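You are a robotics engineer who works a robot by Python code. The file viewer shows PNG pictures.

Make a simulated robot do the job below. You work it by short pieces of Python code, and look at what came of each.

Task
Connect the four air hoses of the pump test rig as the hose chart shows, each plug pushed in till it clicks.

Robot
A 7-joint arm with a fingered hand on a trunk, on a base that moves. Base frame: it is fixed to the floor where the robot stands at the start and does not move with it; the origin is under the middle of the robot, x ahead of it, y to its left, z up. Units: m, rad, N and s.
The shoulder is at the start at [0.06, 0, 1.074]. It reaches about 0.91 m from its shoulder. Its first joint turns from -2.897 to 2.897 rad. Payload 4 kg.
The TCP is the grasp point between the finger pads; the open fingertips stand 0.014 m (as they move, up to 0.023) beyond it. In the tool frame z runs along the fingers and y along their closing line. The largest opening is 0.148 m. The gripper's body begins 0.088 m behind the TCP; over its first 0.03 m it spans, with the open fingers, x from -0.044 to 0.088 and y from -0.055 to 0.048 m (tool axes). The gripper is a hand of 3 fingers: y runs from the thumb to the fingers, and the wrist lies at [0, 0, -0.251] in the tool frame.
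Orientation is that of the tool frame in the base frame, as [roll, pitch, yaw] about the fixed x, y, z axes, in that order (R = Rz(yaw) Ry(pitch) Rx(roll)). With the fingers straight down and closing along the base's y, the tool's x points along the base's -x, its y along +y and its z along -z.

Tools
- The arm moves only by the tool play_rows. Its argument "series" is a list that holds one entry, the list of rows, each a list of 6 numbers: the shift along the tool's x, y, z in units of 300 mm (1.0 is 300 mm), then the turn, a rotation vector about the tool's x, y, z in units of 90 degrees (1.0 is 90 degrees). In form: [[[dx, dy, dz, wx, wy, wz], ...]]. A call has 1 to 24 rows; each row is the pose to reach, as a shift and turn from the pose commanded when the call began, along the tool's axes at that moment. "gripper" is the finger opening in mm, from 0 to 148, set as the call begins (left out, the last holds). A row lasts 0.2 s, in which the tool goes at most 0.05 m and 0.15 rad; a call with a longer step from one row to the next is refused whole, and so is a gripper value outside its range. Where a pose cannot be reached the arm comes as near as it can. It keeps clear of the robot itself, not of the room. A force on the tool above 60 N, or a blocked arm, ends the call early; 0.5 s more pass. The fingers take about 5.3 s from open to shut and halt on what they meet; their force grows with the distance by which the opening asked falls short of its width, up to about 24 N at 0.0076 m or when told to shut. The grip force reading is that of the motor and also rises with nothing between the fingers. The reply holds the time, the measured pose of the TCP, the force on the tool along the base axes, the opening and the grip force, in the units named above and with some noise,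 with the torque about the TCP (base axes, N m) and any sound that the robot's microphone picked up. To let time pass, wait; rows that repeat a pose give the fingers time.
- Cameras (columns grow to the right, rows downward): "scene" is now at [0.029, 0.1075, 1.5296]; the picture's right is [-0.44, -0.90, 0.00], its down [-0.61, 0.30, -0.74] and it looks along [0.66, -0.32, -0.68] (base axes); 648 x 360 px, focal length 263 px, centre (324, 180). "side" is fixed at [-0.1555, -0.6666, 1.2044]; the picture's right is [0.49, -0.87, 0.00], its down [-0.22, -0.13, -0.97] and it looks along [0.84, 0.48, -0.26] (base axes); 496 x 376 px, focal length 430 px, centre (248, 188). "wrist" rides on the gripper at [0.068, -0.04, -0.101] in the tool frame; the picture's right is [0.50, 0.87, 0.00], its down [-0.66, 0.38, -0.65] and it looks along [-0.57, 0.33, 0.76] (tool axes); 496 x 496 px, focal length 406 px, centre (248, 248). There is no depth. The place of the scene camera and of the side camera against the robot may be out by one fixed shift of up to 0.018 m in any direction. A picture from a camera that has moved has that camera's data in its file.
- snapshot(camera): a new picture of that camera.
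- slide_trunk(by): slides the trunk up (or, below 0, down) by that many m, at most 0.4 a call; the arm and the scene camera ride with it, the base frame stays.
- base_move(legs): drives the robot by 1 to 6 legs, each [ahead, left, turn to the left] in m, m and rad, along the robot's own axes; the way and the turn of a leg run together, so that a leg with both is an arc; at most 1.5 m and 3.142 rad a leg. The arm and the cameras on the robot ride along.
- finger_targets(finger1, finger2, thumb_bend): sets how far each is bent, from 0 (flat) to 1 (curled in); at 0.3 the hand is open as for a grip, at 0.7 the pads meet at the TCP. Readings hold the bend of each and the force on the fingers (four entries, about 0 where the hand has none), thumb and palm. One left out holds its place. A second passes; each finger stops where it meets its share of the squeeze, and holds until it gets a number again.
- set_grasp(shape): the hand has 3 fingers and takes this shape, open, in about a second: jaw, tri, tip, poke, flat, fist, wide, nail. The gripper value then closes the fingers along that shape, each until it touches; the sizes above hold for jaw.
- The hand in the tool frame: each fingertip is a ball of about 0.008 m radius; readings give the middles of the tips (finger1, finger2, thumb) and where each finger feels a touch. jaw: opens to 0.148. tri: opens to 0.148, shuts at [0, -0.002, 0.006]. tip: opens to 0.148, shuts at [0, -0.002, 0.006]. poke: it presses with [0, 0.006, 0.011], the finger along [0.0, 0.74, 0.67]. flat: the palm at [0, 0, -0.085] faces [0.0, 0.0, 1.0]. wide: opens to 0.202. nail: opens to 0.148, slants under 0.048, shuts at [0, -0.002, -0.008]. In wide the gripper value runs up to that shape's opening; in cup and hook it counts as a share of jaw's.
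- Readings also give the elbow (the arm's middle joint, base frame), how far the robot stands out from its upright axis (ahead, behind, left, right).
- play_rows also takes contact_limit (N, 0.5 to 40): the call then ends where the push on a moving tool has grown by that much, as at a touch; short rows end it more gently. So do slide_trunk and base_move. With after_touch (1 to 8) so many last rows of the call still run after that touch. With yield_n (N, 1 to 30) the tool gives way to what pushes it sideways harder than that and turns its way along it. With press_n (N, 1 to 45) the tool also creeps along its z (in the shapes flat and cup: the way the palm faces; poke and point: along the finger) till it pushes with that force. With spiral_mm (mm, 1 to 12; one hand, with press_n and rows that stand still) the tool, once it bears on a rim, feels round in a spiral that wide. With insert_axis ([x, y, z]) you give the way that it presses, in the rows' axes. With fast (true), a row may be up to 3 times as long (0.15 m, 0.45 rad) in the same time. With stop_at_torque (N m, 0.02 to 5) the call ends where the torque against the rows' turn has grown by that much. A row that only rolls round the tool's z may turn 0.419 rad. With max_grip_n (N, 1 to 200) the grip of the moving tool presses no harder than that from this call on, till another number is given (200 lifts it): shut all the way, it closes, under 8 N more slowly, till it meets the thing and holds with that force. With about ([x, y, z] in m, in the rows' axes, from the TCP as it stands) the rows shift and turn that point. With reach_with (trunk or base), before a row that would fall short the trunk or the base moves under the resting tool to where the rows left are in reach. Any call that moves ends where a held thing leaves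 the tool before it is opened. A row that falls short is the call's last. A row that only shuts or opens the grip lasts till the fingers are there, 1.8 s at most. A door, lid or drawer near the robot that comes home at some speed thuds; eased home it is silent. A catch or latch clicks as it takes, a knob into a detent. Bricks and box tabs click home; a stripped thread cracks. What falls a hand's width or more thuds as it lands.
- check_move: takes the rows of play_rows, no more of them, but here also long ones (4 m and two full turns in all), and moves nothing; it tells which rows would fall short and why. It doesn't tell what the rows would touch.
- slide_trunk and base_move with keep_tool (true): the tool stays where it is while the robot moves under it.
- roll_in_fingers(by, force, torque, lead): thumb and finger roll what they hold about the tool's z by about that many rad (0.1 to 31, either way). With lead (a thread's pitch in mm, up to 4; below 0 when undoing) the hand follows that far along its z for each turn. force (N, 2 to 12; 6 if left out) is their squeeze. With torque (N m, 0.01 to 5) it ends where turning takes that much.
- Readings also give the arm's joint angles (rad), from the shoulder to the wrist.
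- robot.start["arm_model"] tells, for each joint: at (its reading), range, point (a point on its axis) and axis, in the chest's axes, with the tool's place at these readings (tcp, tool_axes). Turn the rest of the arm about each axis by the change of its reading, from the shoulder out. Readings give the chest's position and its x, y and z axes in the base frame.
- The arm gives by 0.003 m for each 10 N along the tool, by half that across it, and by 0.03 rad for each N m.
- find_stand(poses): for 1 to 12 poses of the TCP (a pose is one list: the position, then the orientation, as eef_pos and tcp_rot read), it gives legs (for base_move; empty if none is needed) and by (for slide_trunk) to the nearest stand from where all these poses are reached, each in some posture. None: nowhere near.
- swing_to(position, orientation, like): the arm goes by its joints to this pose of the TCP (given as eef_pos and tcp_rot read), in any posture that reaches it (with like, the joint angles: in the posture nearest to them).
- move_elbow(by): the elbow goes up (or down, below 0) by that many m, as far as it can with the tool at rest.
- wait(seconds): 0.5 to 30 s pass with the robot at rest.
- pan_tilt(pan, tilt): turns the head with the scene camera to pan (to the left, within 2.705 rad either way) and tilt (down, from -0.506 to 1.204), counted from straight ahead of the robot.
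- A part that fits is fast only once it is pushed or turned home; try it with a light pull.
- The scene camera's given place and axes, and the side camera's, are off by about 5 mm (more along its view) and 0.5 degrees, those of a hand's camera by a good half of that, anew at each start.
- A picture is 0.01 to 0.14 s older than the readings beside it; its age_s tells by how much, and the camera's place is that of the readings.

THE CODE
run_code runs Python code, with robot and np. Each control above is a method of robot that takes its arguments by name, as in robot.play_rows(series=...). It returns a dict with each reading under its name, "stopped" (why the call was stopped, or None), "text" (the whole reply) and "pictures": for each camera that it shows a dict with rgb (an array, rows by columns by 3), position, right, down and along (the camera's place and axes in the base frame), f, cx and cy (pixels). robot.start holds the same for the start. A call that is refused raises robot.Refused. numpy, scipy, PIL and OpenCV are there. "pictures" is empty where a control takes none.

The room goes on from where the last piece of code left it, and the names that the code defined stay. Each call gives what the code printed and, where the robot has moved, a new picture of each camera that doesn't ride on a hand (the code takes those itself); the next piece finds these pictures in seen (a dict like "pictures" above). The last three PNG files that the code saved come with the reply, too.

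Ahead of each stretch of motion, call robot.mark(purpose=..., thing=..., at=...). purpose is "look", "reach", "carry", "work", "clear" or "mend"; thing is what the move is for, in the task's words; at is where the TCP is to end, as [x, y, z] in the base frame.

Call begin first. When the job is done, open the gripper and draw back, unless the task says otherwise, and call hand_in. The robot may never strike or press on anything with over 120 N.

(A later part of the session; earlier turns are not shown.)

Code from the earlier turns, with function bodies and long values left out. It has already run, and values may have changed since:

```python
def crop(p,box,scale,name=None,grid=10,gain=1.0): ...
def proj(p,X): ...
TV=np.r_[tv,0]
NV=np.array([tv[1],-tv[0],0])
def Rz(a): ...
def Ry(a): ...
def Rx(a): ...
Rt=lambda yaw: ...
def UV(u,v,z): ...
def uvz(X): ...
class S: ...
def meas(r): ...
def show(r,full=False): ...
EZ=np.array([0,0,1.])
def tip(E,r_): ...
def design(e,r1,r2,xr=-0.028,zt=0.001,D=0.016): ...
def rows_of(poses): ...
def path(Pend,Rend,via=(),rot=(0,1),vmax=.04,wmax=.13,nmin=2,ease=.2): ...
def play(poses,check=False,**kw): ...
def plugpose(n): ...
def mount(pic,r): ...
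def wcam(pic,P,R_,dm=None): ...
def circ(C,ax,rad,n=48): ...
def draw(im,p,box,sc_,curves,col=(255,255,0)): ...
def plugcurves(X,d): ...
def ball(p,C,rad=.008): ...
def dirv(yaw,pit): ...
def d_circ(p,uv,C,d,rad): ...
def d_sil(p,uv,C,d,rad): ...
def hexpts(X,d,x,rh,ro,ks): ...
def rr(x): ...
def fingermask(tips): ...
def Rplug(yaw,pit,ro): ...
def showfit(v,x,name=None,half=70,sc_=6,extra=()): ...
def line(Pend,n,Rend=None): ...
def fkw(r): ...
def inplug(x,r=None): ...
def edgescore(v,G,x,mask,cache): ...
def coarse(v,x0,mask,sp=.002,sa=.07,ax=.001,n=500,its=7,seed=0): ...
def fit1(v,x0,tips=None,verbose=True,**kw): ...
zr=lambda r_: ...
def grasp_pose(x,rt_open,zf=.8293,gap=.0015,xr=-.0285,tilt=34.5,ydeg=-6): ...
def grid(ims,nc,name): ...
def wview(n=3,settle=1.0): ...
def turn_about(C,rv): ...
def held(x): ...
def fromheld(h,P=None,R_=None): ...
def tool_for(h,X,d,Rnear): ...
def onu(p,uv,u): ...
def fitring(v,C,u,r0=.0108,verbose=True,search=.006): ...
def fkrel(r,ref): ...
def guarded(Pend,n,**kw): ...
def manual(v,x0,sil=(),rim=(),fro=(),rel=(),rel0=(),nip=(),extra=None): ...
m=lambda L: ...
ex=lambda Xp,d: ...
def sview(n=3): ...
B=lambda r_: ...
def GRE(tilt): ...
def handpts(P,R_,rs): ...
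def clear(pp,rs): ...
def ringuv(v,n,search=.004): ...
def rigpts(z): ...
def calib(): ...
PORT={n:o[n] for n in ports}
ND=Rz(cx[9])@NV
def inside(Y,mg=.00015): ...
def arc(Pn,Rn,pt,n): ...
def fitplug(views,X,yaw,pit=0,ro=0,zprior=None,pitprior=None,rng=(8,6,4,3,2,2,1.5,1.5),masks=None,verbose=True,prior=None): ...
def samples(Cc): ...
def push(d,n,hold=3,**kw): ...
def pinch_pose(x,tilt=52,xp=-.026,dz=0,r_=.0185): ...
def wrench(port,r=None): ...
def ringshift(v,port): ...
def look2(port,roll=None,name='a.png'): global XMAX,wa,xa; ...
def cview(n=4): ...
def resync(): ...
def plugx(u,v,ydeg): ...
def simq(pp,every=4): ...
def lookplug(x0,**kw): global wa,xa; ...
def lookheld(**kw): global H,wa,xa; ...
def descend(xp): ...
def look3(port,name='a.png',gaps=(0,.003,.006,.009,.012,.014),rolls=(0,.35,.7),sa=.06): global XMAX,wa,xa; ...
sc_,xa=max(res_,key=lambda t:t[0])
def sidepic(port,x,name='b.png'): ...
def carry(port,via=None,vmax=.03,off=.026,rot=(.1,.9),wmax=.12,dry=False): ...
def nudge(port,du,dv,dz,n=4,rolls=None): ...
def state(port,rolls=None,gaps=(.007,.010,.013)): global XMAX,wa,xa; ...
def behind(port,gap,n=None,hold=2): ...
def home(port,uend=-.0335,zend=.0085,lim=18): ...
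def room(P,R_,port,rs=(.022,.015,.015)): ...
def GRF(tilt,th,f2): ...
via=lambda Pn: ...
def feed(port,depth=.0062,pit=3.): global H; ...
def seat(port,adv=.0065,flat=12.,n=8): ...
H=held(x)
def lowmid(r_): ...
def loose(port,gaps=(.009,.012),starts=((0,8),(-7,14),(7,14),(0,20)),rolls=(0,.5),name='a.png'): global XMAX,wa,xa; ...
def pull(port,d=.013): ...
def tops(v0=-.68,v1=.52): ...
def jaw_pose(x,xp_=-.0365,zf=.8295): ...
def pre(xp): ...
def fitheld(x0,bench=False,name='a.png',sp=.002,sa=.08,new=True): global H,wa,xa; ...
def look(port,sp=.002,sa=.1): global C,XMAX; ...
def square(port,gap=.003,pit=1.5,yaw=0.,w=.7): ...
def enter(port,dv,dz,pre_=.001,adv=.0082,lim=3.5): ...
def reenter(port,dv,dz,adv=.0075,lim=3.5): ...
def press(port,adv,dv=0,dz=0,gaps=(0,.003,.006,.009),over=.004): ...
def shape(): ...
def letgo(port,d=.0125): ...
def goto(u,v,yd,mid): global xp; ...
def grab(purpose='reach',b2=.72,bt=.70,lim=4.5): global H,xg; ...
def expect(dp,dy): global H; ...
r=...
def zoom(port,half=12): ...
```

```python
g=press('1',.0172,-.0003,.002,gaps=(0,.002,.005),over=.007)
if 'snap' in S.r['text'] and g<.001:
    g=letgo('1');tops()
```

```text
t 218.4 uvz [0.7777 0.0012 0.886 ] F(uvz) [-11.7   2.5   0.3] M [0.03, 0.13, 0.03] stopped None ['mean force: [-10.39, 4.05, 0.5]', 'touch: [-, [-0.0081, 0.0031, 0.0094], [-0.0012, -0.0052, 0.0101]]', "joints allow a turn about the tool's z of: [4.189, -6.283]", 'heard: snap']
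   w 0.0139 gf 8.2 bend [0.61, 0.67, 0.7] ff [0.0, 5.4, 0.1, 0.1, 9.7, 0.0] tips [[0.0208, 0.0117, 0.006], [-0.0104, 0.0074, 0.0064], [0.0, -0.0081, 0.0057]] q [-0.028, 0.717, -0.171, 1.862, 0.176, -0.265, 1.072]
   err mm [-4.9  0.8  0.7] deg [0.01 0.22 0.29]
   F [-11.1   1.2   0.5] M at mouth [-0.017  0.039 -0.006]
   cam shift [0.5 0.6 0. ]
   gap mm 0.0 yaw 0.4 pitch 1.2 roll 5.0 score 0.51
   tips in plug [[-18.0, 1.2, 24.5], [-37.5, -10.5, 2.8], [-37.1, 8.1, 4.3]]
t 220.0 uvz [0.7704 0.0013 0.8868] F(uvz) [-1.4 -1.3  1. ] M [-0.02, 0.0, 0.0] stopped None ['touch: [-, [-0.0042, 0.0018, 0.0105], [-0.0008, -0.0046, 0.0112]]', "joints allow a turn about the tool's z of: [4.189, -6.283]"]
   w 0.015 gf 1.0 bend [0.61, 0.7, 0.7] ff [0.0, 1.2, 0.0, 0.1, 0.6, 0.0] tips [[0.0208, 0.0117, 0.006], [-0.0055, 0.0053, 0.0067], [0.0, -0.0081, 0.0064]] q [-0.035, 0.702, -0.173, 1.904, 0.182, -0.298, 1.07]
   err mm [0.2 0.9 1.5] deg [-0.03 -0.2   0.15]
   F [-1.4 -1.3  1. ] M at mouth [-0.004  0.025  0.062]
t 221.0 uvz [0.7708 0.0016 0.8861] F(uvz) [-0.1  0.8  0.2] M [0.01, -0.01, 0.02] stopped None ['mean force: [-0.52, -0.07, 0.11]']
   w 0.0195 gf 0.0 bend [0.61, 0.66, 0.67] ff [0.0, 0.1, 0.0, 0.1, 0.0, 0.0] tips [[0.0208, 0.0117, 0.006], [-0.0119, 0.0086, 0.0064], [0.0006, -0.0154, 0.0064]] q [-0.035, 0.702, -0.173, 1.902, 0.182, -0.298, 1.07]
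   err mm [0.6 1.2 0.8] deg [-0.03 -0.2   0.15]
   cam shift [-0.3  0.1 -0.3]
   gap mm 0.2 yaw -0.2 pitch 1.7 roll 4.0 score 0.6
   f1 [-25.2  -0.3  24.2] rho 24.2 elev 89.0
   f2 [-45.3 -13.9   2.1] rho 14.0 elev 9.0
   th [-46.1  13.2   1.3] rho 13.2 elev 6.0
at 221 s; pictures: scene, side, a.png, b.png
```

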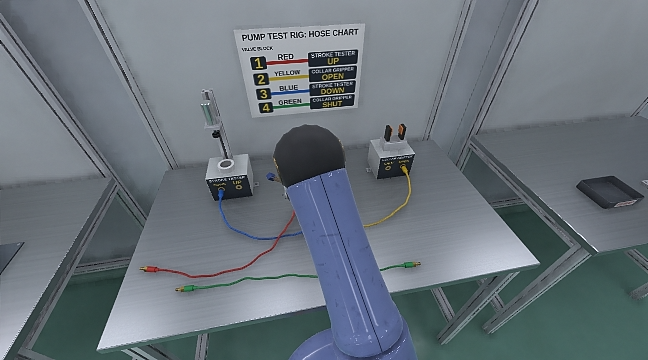

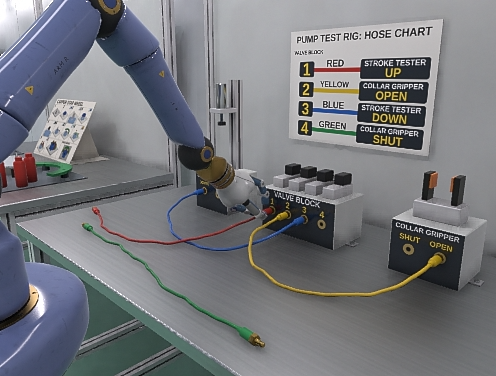

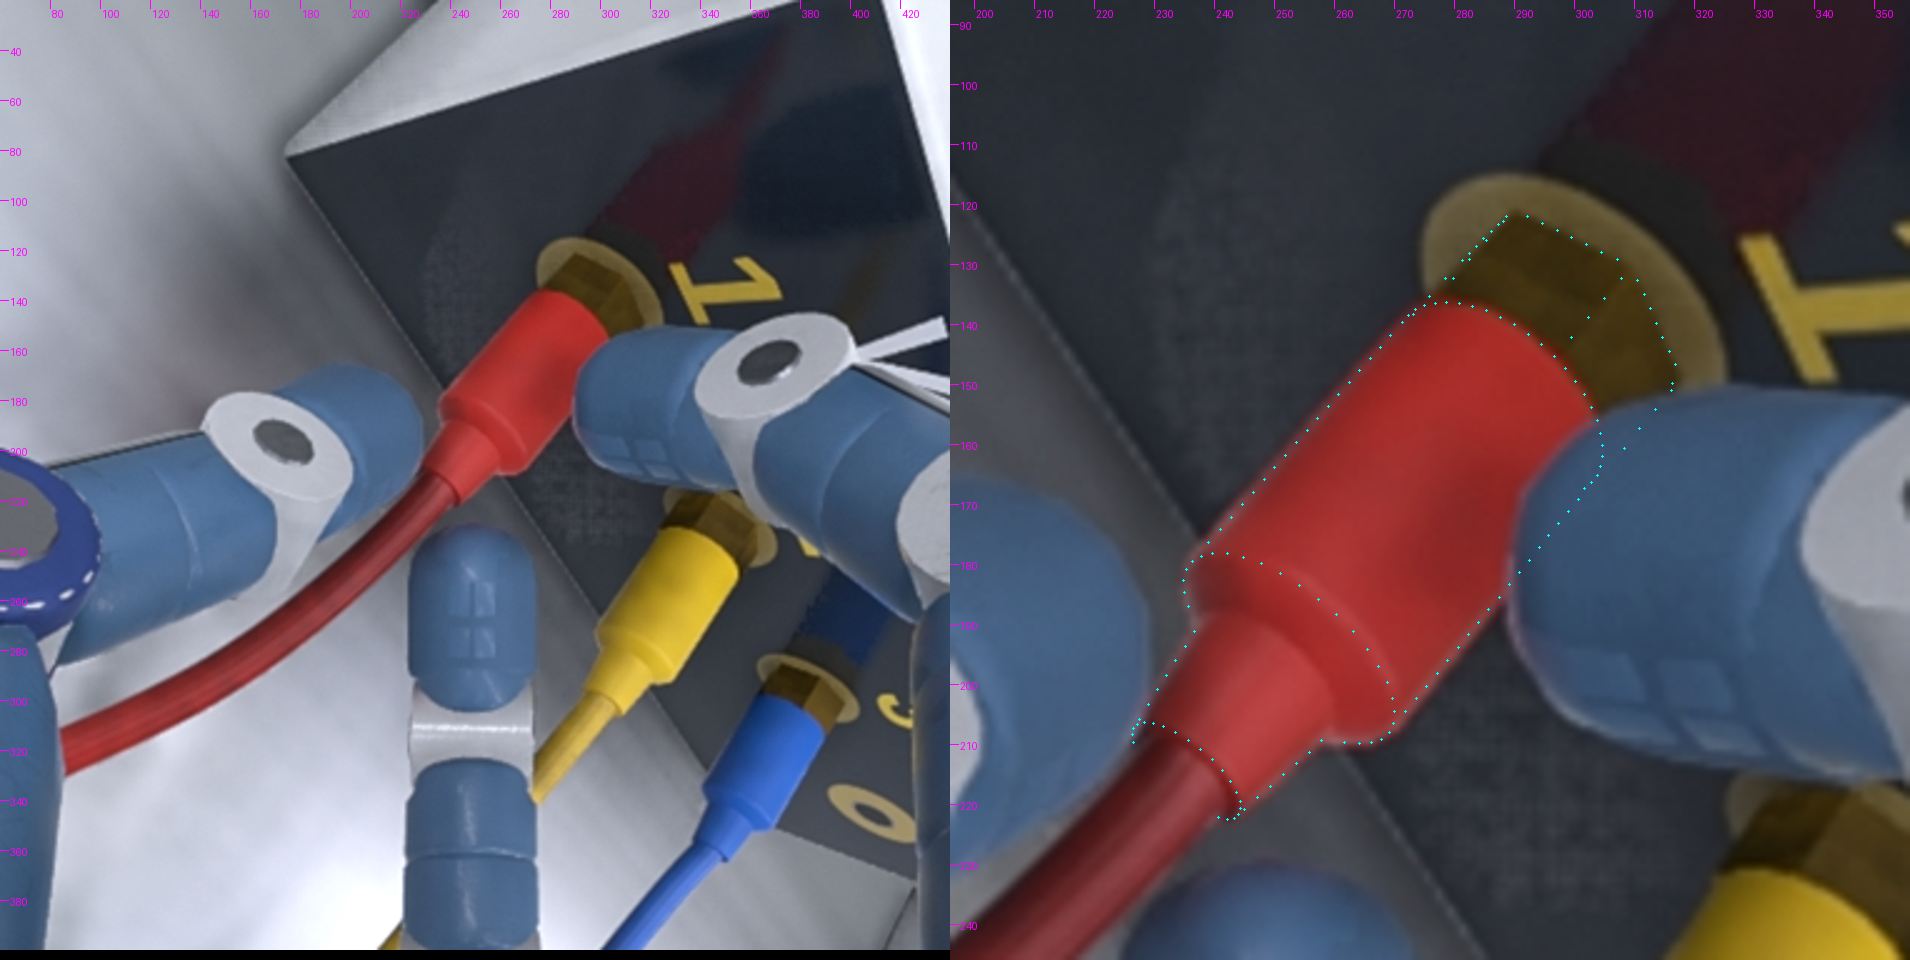

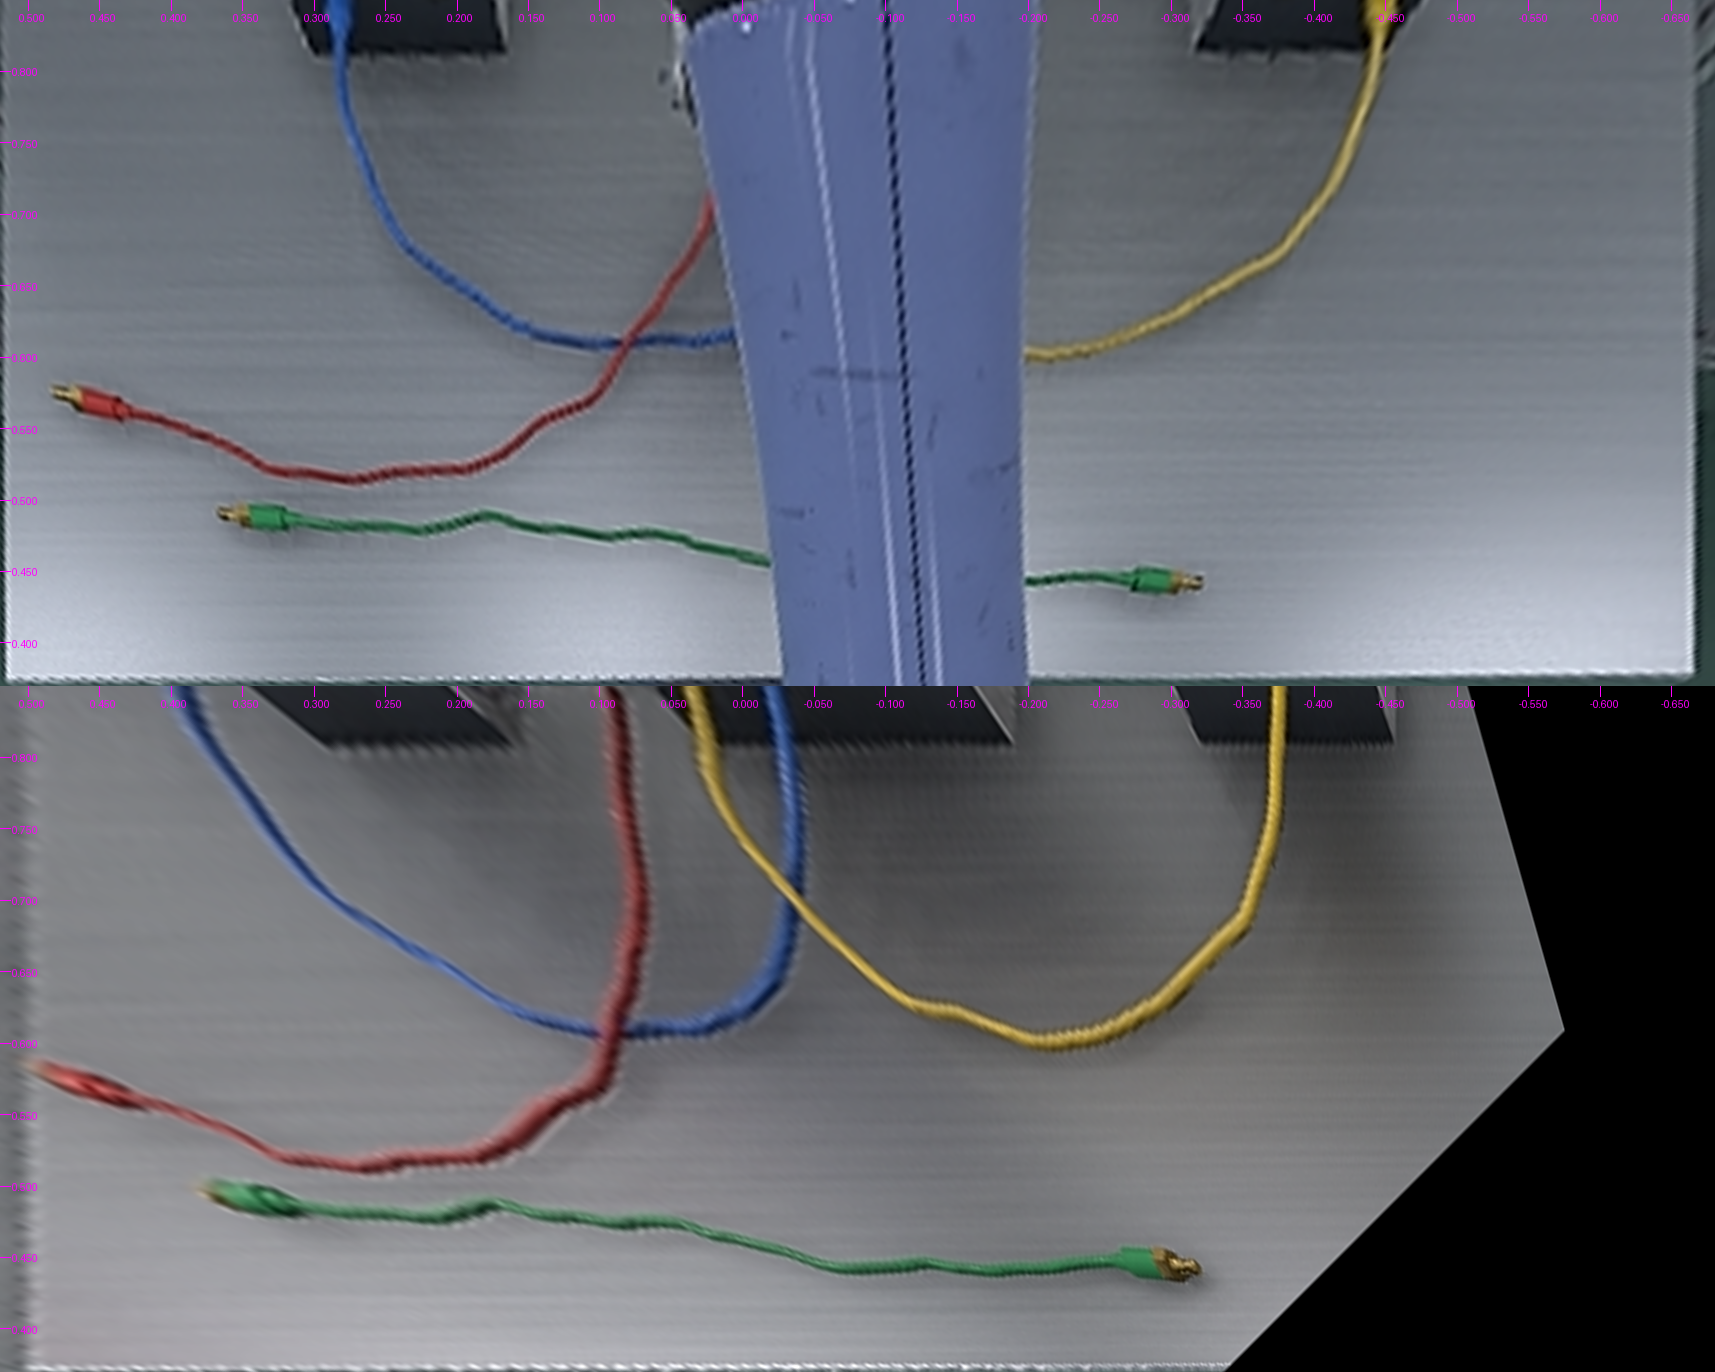

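```python
THING='red hose plug for UP'
goto(.568,.447,76,[UV(.65,.22,.945)])
```

```text
rows 19 lowest body 0.865 ('palm', 18) lowest 0.834 ('f2', 18) max u 0.796 ('f1', 0)
every row is in reach
fingertips at the last pose, as now bent (base frame): [[0.66, 0.274, 0.866], [0.663, 0.251, 0.842], [0.64, 0.263, 0.841]]
   [-0.09  0.53 -0.14  2.04  0.15 -0.28  1.04] elbow [ 0.33 -0.01  1.35] 0.0
   [ 0.1   0.48  0.22  2.11 -0.26 -0.32  1.11] elbow [ 0.33 -0.03  1.35] 0.0
   [ 0.3   0.63  0.59  2.03 -0.71 -0.26  1.17] elbow [ 0.37 -0.06  1.33] 0.0
   [ 0.21  0.93  0.77  1.82 -0.97 -0.14  1.1 ] elbow [ 0.43 -0.03  1.25] 0.0
   [ 0.05  0.98  0.63  1.76 -0.87 -0.23  1.05] elbow [0.43 0.01 1.24] 0.0
t 225.3 uvz [0.5607 0.4192 0.8502] F(uvz) [ 0.5  0.9 -0.1] M [-0.01, 0.0, -0.03] stopped None ["joints allow a turn about the tool's z of: [4.887, -5.934]"]
   w 0.019 gf 0.0 bend [0.61, 0.66, 0.67] ff [0.0, 0.1, 0.0, 0.0, 0.0, 0.0] tips [[0.0208, 0.0117, 0.006], [-0.0128, 0.0083, 0.0049], [0.0006, -0.0154, 0.0064]] q [0.054, 0.984, 0.628, 1.759, -0.862, -0.225, 1.044]
   err mm [-0.5 -0.3 -1.3] deg [-0.14 -0.07  0.09]
free fit [0.5703 0.4642 0.8313] -0.1
plug [0.5724 0.4663 0.8287] yaw 75.21 pitch 0.27 roll -6.1 score 0.57
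   f1 [-28.7  -0.5  38.4] rho 38.4 elev 89.0
   f2 [-48.  -14.6  14.5] rho 20.6 elev 45.0
   th [-47.4  12.6  13.4] rho 18.4 elev 47.0
at 225 s; pictures: scene, side, a.png
```

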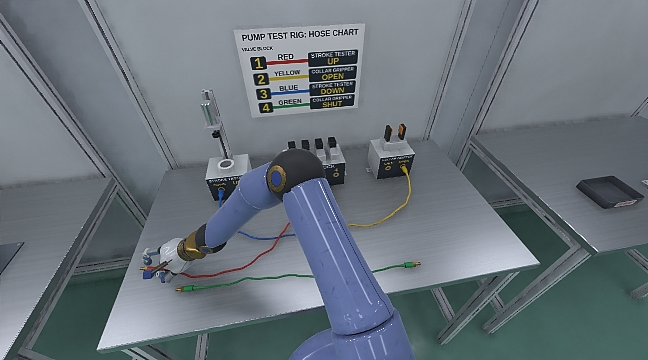

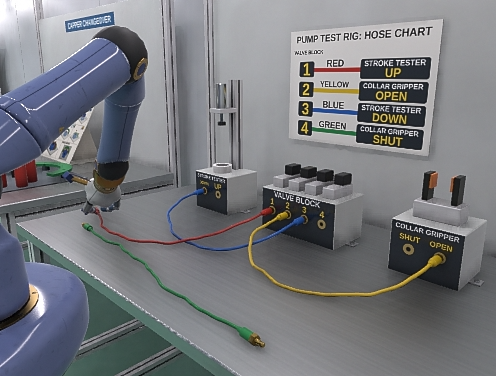

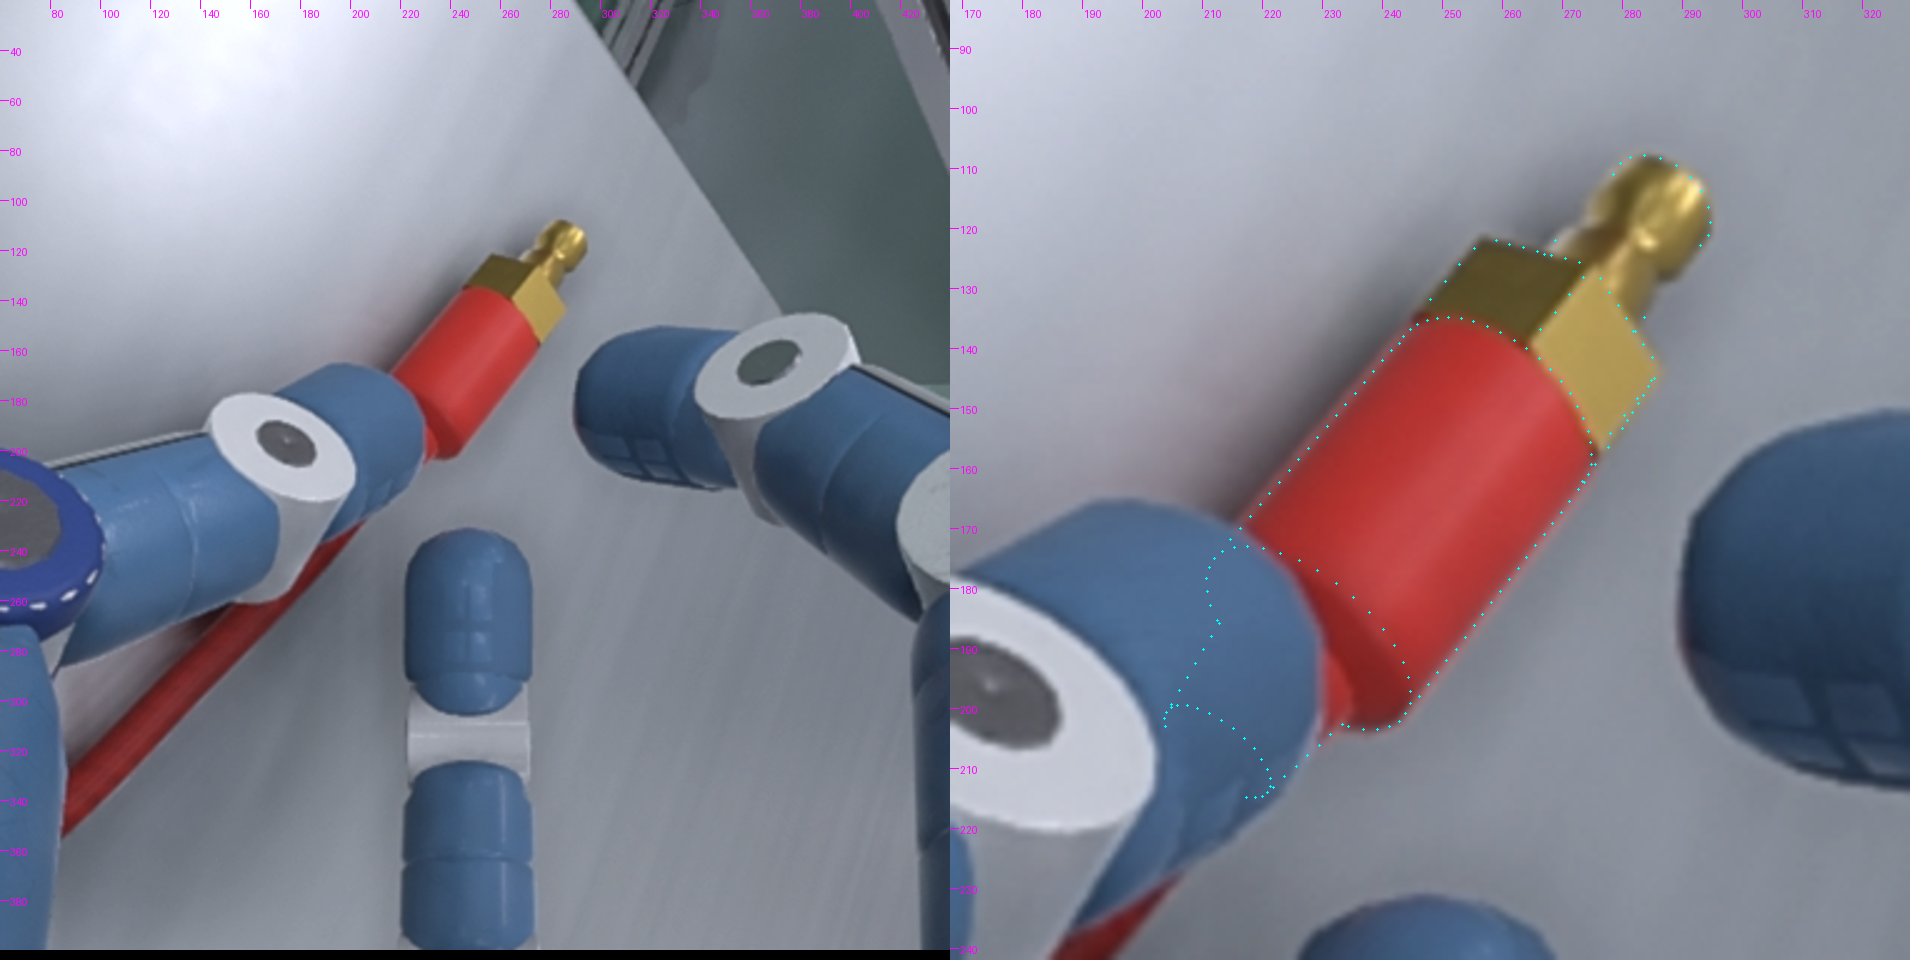

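```python
xa[:3]+=Rz(xa[3])@[-.001,.0006,0]
grab()
```

```text
t 227.5 uvz [0.5611 0.4287 0.8398] F(uvz) [-0.  -0.6  4.3] M [0.01, 0.04, 0.0] stopped stopped in row 9: the force on the tool changed by as much as was asked; the commanded pose now lies on the row's line, as far along as the tool got ['touch: [-, -, [-0.0051, -0.0176, 0.0148]]', "joints allow a turn about the tool's z of: [4.887, -5.934]", "stopped in row 9: the force on the tool changed by as much as was asked; the commanded pose now lies on the row's line, as far along as the tool got"]
   w 0.02 gf 2.0 bend [0.61, 0.66, 0.66] ff [0.0, 0.2, 0.0, 0.1, 3.3, 0.0] tips [[0.0208, 0.0117, 0.006], [-0.0136, 0.0069, 0.0062], [0.0002, -0.0161, 0.006]] q [-0.016, 0.997, 0.562, 1.728, -0.859, -0.258, 1.082]
   err mm [-1.  -0.7  5.8] deg [-0.21 -0.06  0.29]
   touch at mm [-1.6  0.2  2.1]
t 228.8 uvz [0.5612 0.4299 0.8385] F(uvz) [-0.3 -1.4  0.8] M [-0.06, 0.0, -0.02] stopped None ['mean force: [-0.32, -0.37, 1.42]', 'touch: [-, [-0.0079, 0.0042, 0.0085], [-0.004, -0.0041, 0.008]]']
   w 0.0144 gf 3.3 bend [0.61, 0.67, 0.7] ff [0.0, 3.3, 0.0, 0.0, 2.8, 0.0] tips [[0.0208, 0.0117, 0.006], [-0.0099, 0.0089, 0.0068], [-0.0005, -0.0076, 0.0059]] q [-0.014, 1.0, 0.562, 1.726, -0.86, -0.257, 1.082]
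   err mm [-0.9  0.5 -1.1] deg [-0.25  0.01  0.49]
plug [0.5728 0.4683 0.8309] yaw 78.8 pitch -0.7 roll -5.0 score 0.63 tips apart 19.0 free fit tip off by [-0.7 -1.   1. ]
   f1 [-21.4   2.   24. ] rho 24.1 elev 85.0
   f2 [-38.1  -9.9   0.9] rho 9.9 elev 5.0
   th [-37.7   9.1   1.4] rho 9.2 elev 9.0
at 229 s; pictures: scene, side, a.png
```

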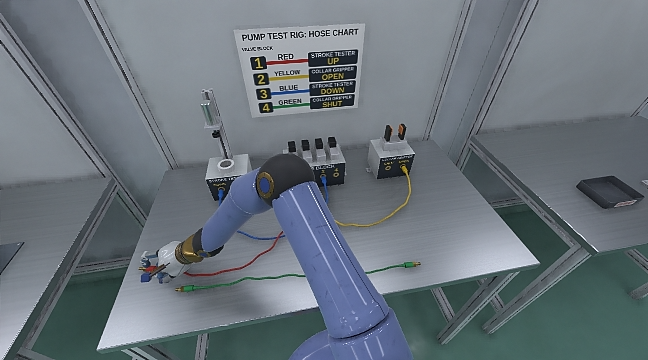

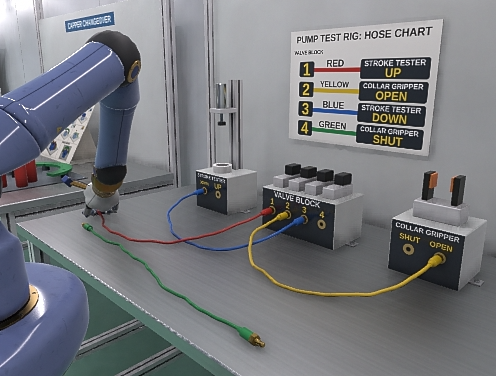

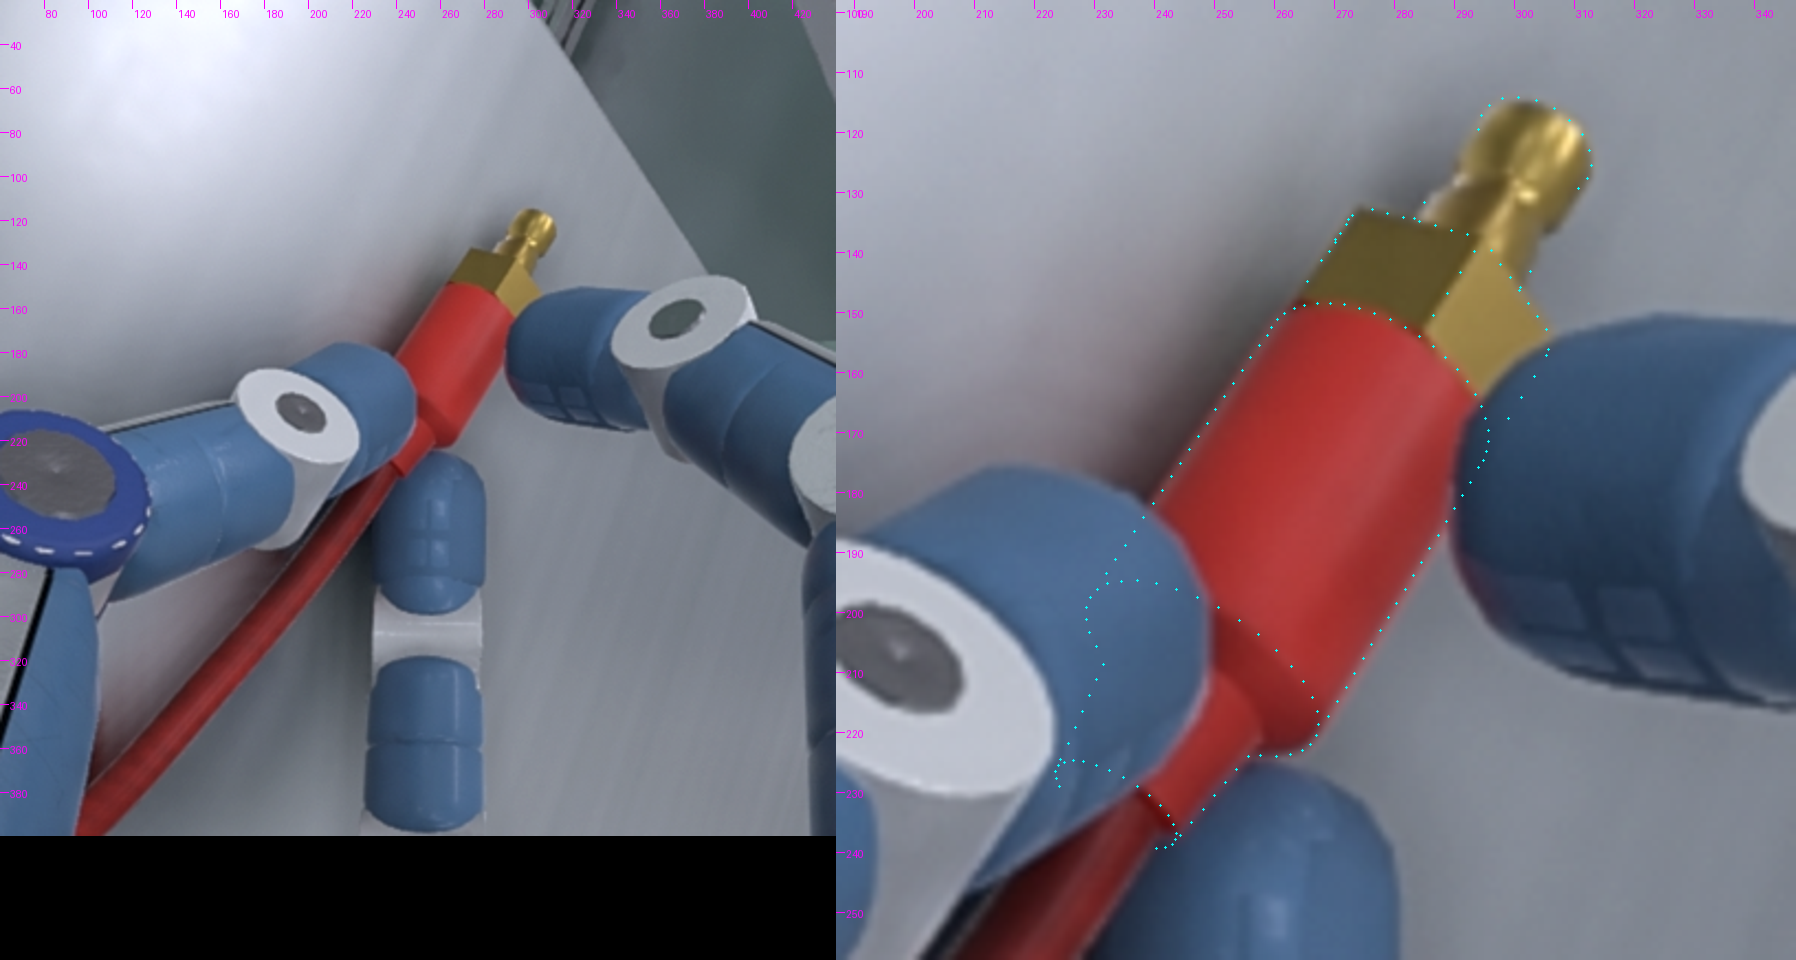

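```python
expect(6,0)
r=carry('UP',via=lambda Pn:[S.P+[0,0,.04]+.005*NV,UV(.64,.36,.915),UV(.715,.24,.915),Pn-.015*ND+[0,0,.008]],vmax=.023,off=.024,rot=(.05,.85),wmax=.11)
if r['stopped']: resync()
else: look('UP',sp=.003,sa=.12)
```

```text
rows 22 lowest body 0.855 ('palm', 0) lowest 0.825 ('f2', 0) max u 0.78 ('f1', 21)
every row is in reach
t 233.6 uvz [0.7515 0.2093 0.8836] F(uvz) [-0.1  0.9 -0.4] M [-0.01, 0.01, 0.0] stopped None ['touch: [-, [-0.0078, 0.0033, 0.0078], [-0.0028, -0.0041, 0.0085]]', "joints allow a turn about the tool's z of: [2.094, -6.109]"]
   w 0.0144 gf 2.6 bend [0.61, 0.67, 0.69] ff [0.2, 3.0, 0.0, 0.0, 2.9, 0.0] tips [[0.0208, 0.0117, 0.006], [-0.0099, 0.0089, 0.0068], [0.0007, -0.0078, 0.0044]] q [-0.906, 1.051, -0.867, 1.599, 0.702, 0.124, 1.304]
   err mm [-0.9  1.  -0.6] deg [-0.06 -0.25  0.  ]
plug [0.7915 0.2061 0.8765] yaw 0.4 pitch 0.6 roll -2.0 score 0.65 tips apart 19.9 free fit tip off by [-0.1  0.1  0.1]
   f1 [-18.4   1.4  21.6] rho 21.6 elev 86.0
   f2 [-37.7 -10.4   0.6] rho 10.4 elev 4.0
   th [-37.6   9.4   2.8] rho 9.8 elev 16.0
ring [0.8159 0.205  0.8768] r 0.01115 n 80 mad 0.05
   tip-port mm [-8.4  0.7  0.9] ring-port [-0.  -0.5  1.1]
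at 234 s; pictures: scene, side, a.png, b.png
```

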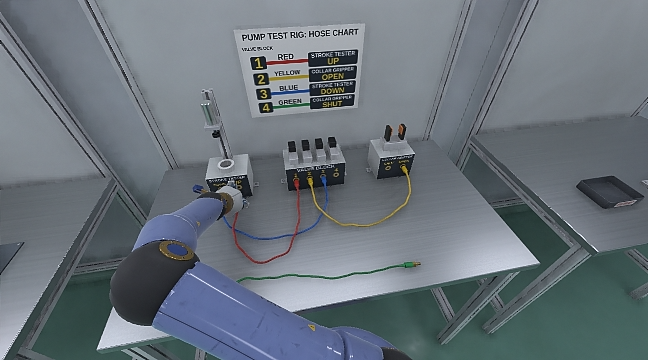

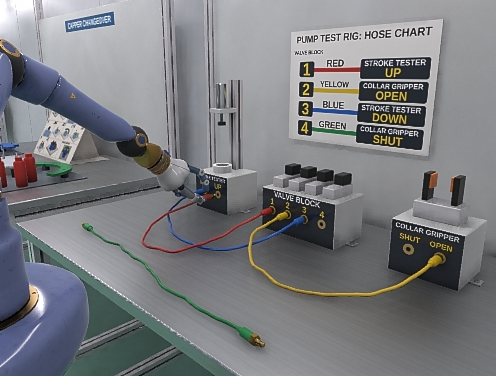

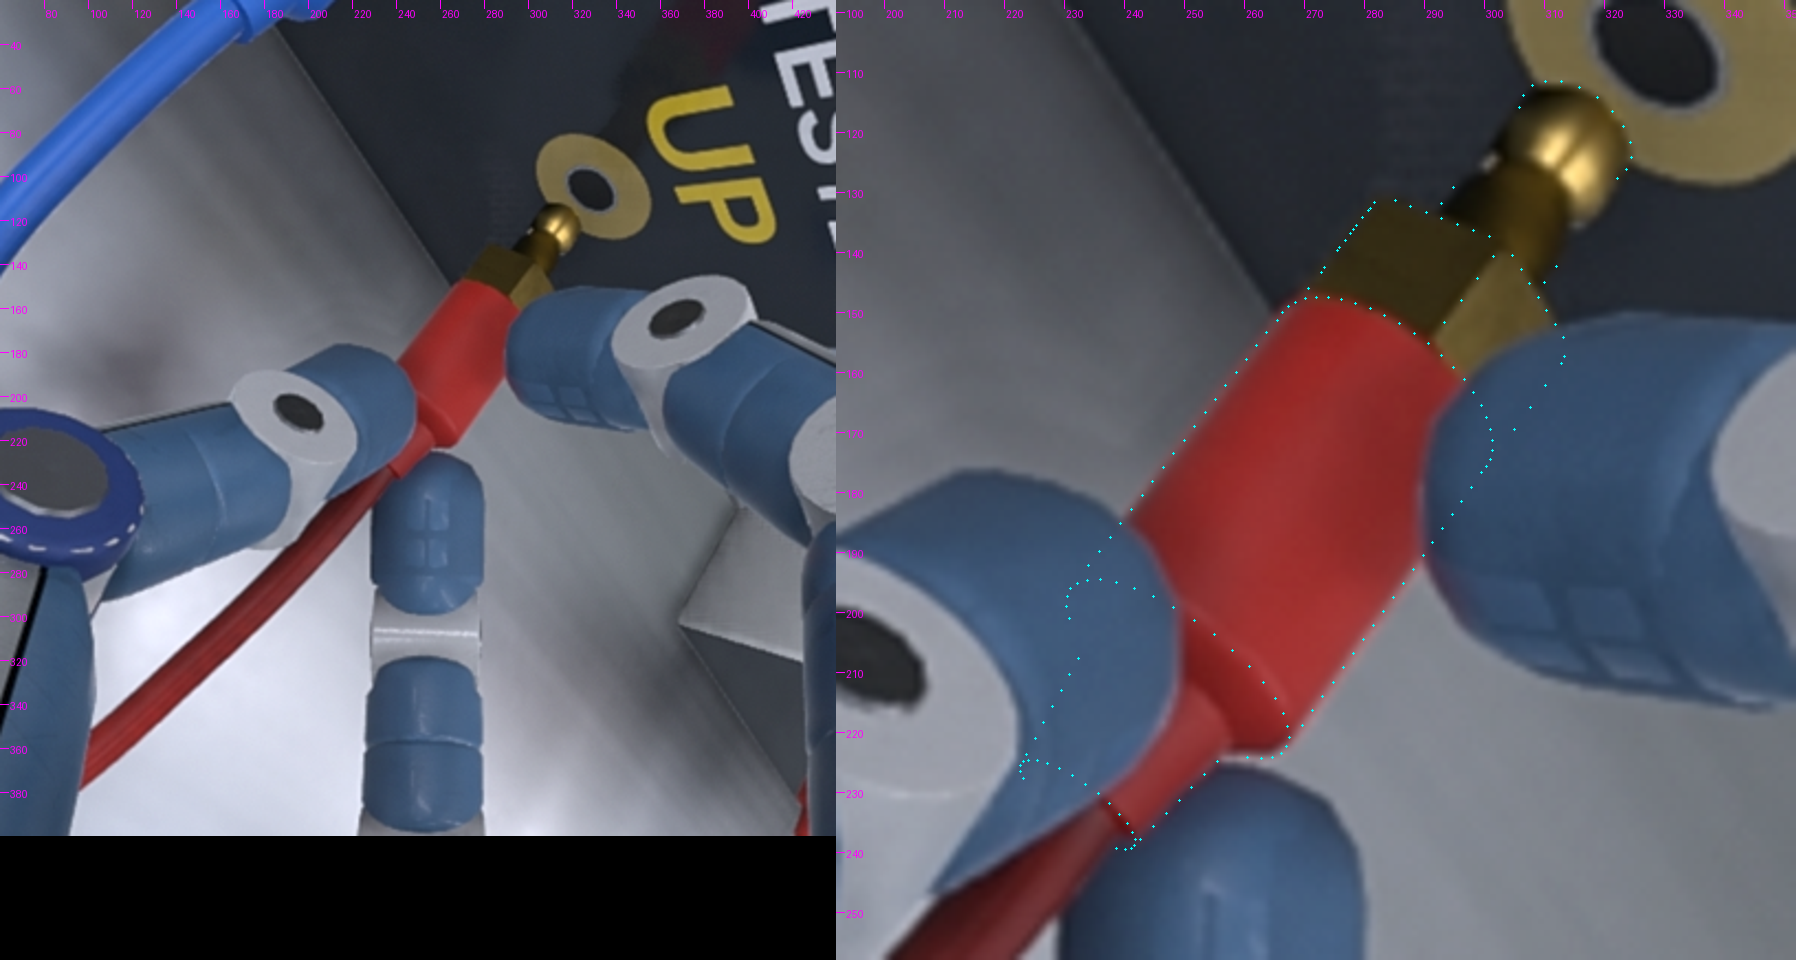

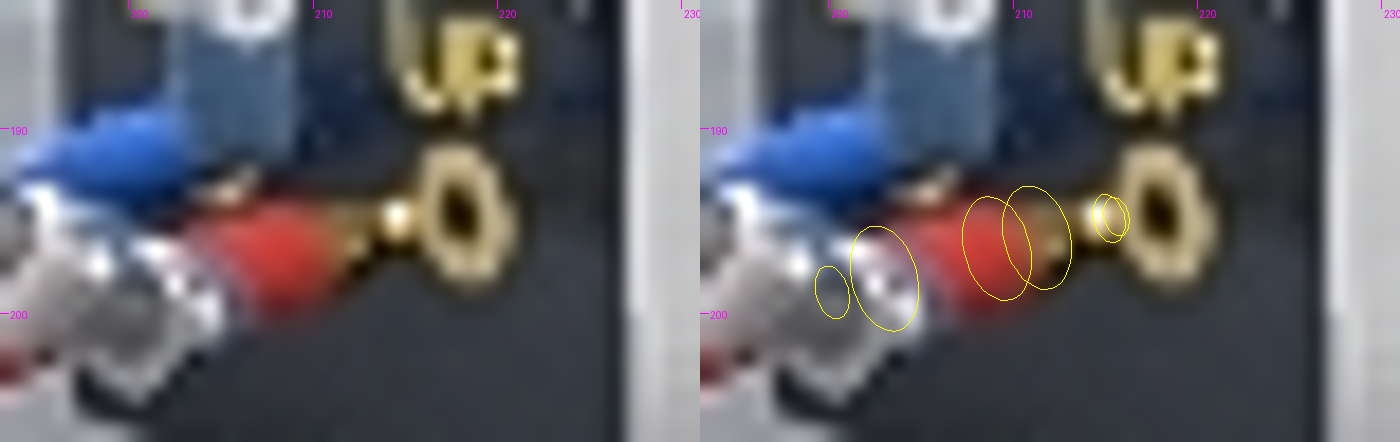

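```python
g=enter('UP',-.0008,.0005,pre_=.0065,adv=.008)
```

```text
t 236.2 uvz [0.7661 0.2084 0.8837] F(uvz) [-3.4  1.   0. ] M [0.0, 0.05, -0.01] stopped None ['mean force: [-2.75, 1.18, -0.42]', 'touch: [-, [-0.0081, 0.003, 0.0077], [-0.0029, -0.0039, 0.0077]]', "joints allow a turn about the tool's z of: [2.094, -5.934]"]
   w 0.0141 gf 3.9 bend [0.61, 0.67, 0.69] ff [0.0, 3.7, 0.0, 0.0, 3.4, 0.0] tips [[0.0208, 0.0117, 0.006], [-0.0099, 0.0089, 0.0068], [0.0007, -0.0078, 0.0044]] q [-0.871, 1.072, -0.864, 1.545, 0.7, 0.148, 1.302]
   err mm [-0.9  0.9 -1. ] deg [-0.13 -0.16  0.06]
   fk-cmd mm [-0.7  0.  -1.2]
   F [-3.   0.4 -0.4] M at mouth [-0.018  0.004 -0.022]
   shift [-1.   1.1 -1.7] gap mm 11.0 yaw -0.3 pitch 2.0 roll -1.0 score 0.66
   f1 [-17.7   2.   22.1] rho 22.2 elev 85.0
   f2 [-37.4 -10.1   1.6] rho 10.2 elev 9.0
   th [-37.5   9.8   3.7] rho 10.4 elev 21.0
at 236 s; pictures: scene, side, a.png, b.png
```

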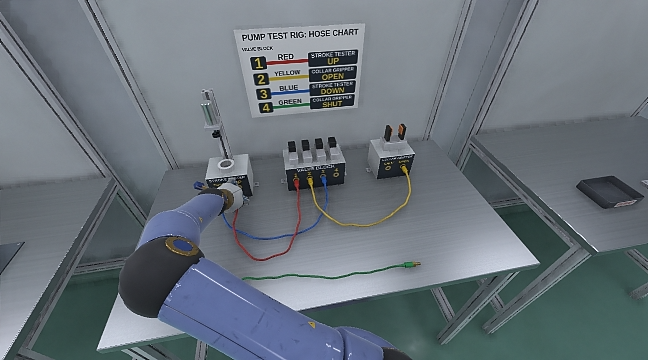

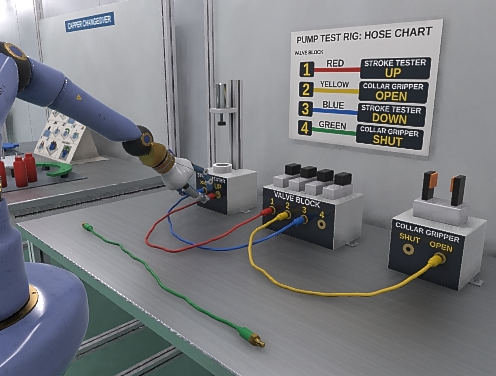

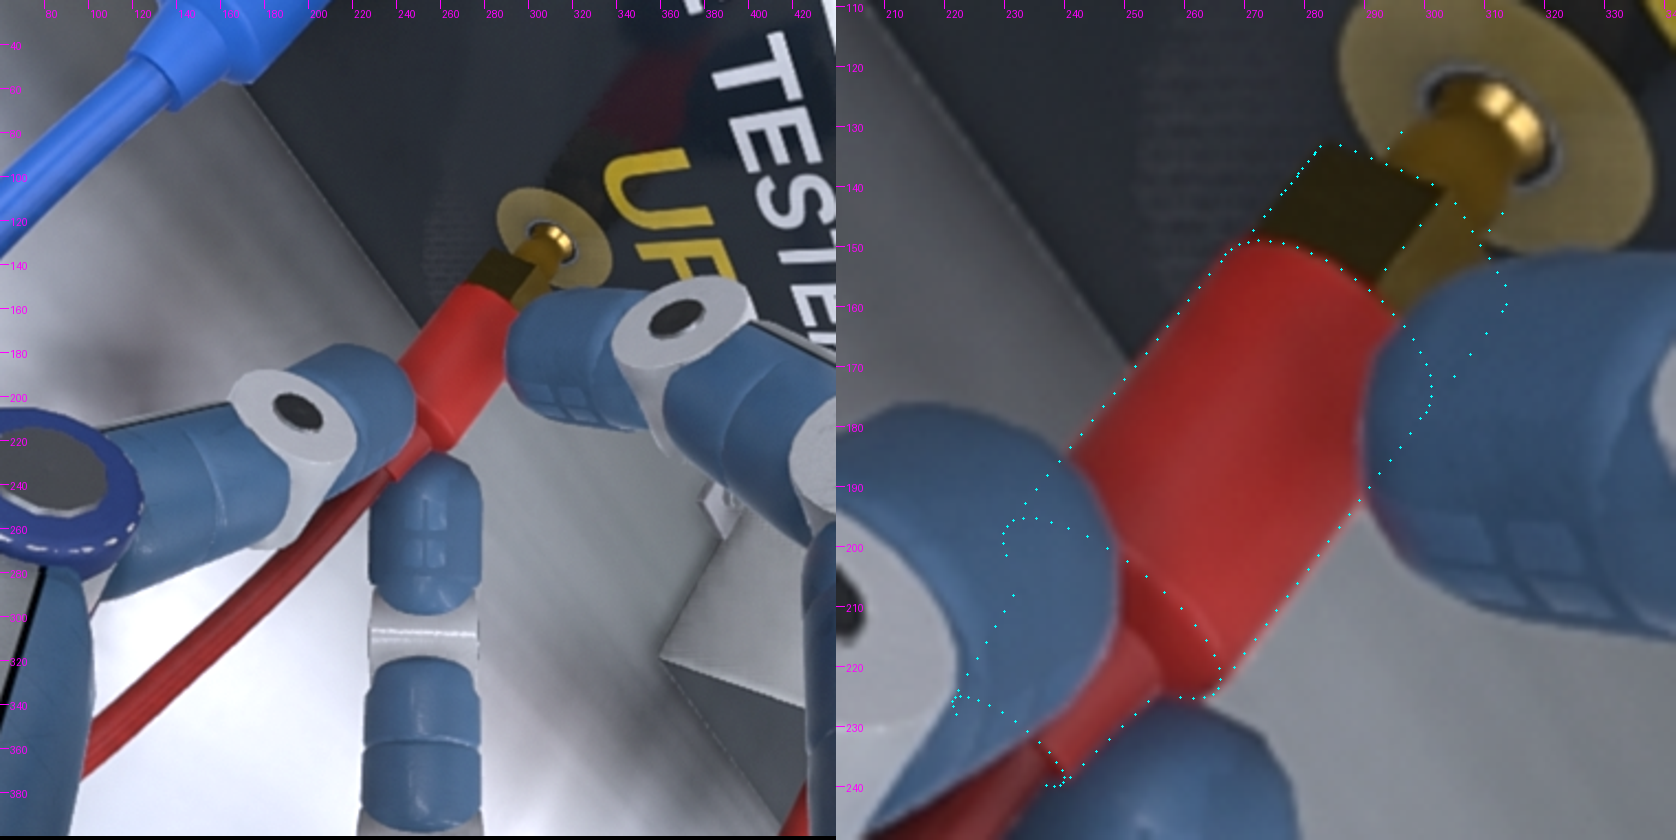

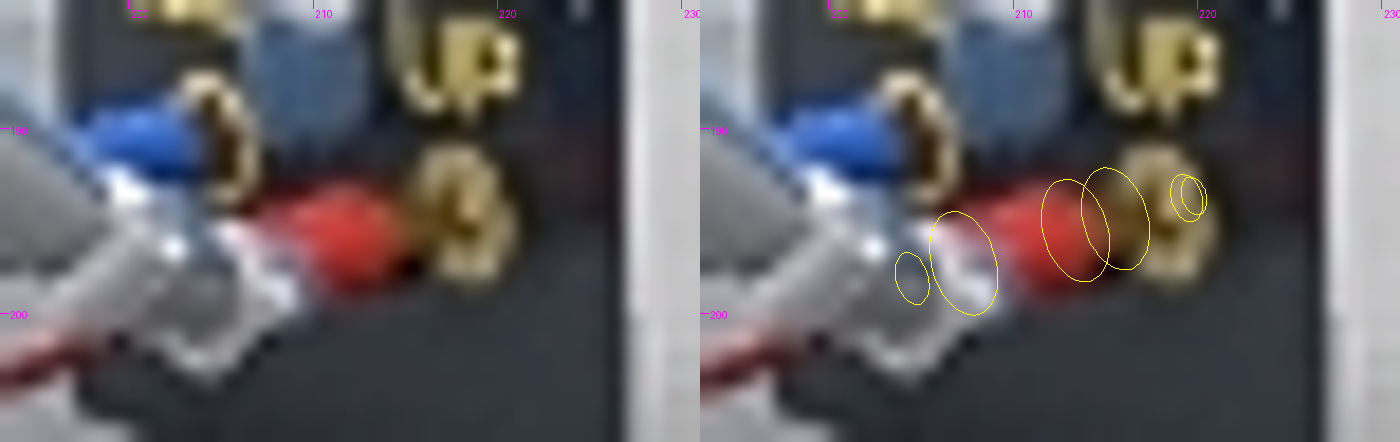

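```python
g=press('UP',.0163,-.0003,.0016,gaps=(0,.002,.005),over=.007)
if 'snap' in S.r['text'] and g<.001:
    g=letgo('UP');tops()
```

```text
t 238.8 uvz [0.7783 0.2095 0.887 ] F(uvz) [-12.4   0.7  -0.4] M [0.03, 0.14, 0.02] stopped None ['mean force: [-11.63, 3.69, 0.45]', 'touch: [-, [-0.0097, 0.0029, 0.0093], [0.0008, -0.0054, 0.0108]]', "joints allow a turn about the tool's z of: [2.094, -5.934]", 'heard: snap']
   w 0.0139 gf 7.3 bend [0.61, 0.66, 0.7] ff [0.0, 3.9, 0.0, 0.0, 10.7, 0.0] tips [[0.0208, 0.0117, 0.006], [-0.0113, 0.0089, 0.0071], [-0.0009, -0.0077, 0.0069]] q [-0.838, 1.087, -0.867, 1.484, 0.695, 0.19, 1.299]
   err mm [-4.9  2.3  0.7] deg [-0.02  0.14  0.28]
   F [-12.2   0.5   0.4] M at mouth [-0.012  0.023  0.05 ]
   cam shift [-1.4 -0.3 -0.9]
   gap mm 1.6 yaw -1.5 pitch 0.5 roll 2.0 score 0.57
   tips in plug [[-15.4, 2.7, 25.0], [-34.9, -10.5, 2.9], [-34.0, 9.1, 3.4]]
at 239 s; pictures: scene, side, a.png, b.png
```

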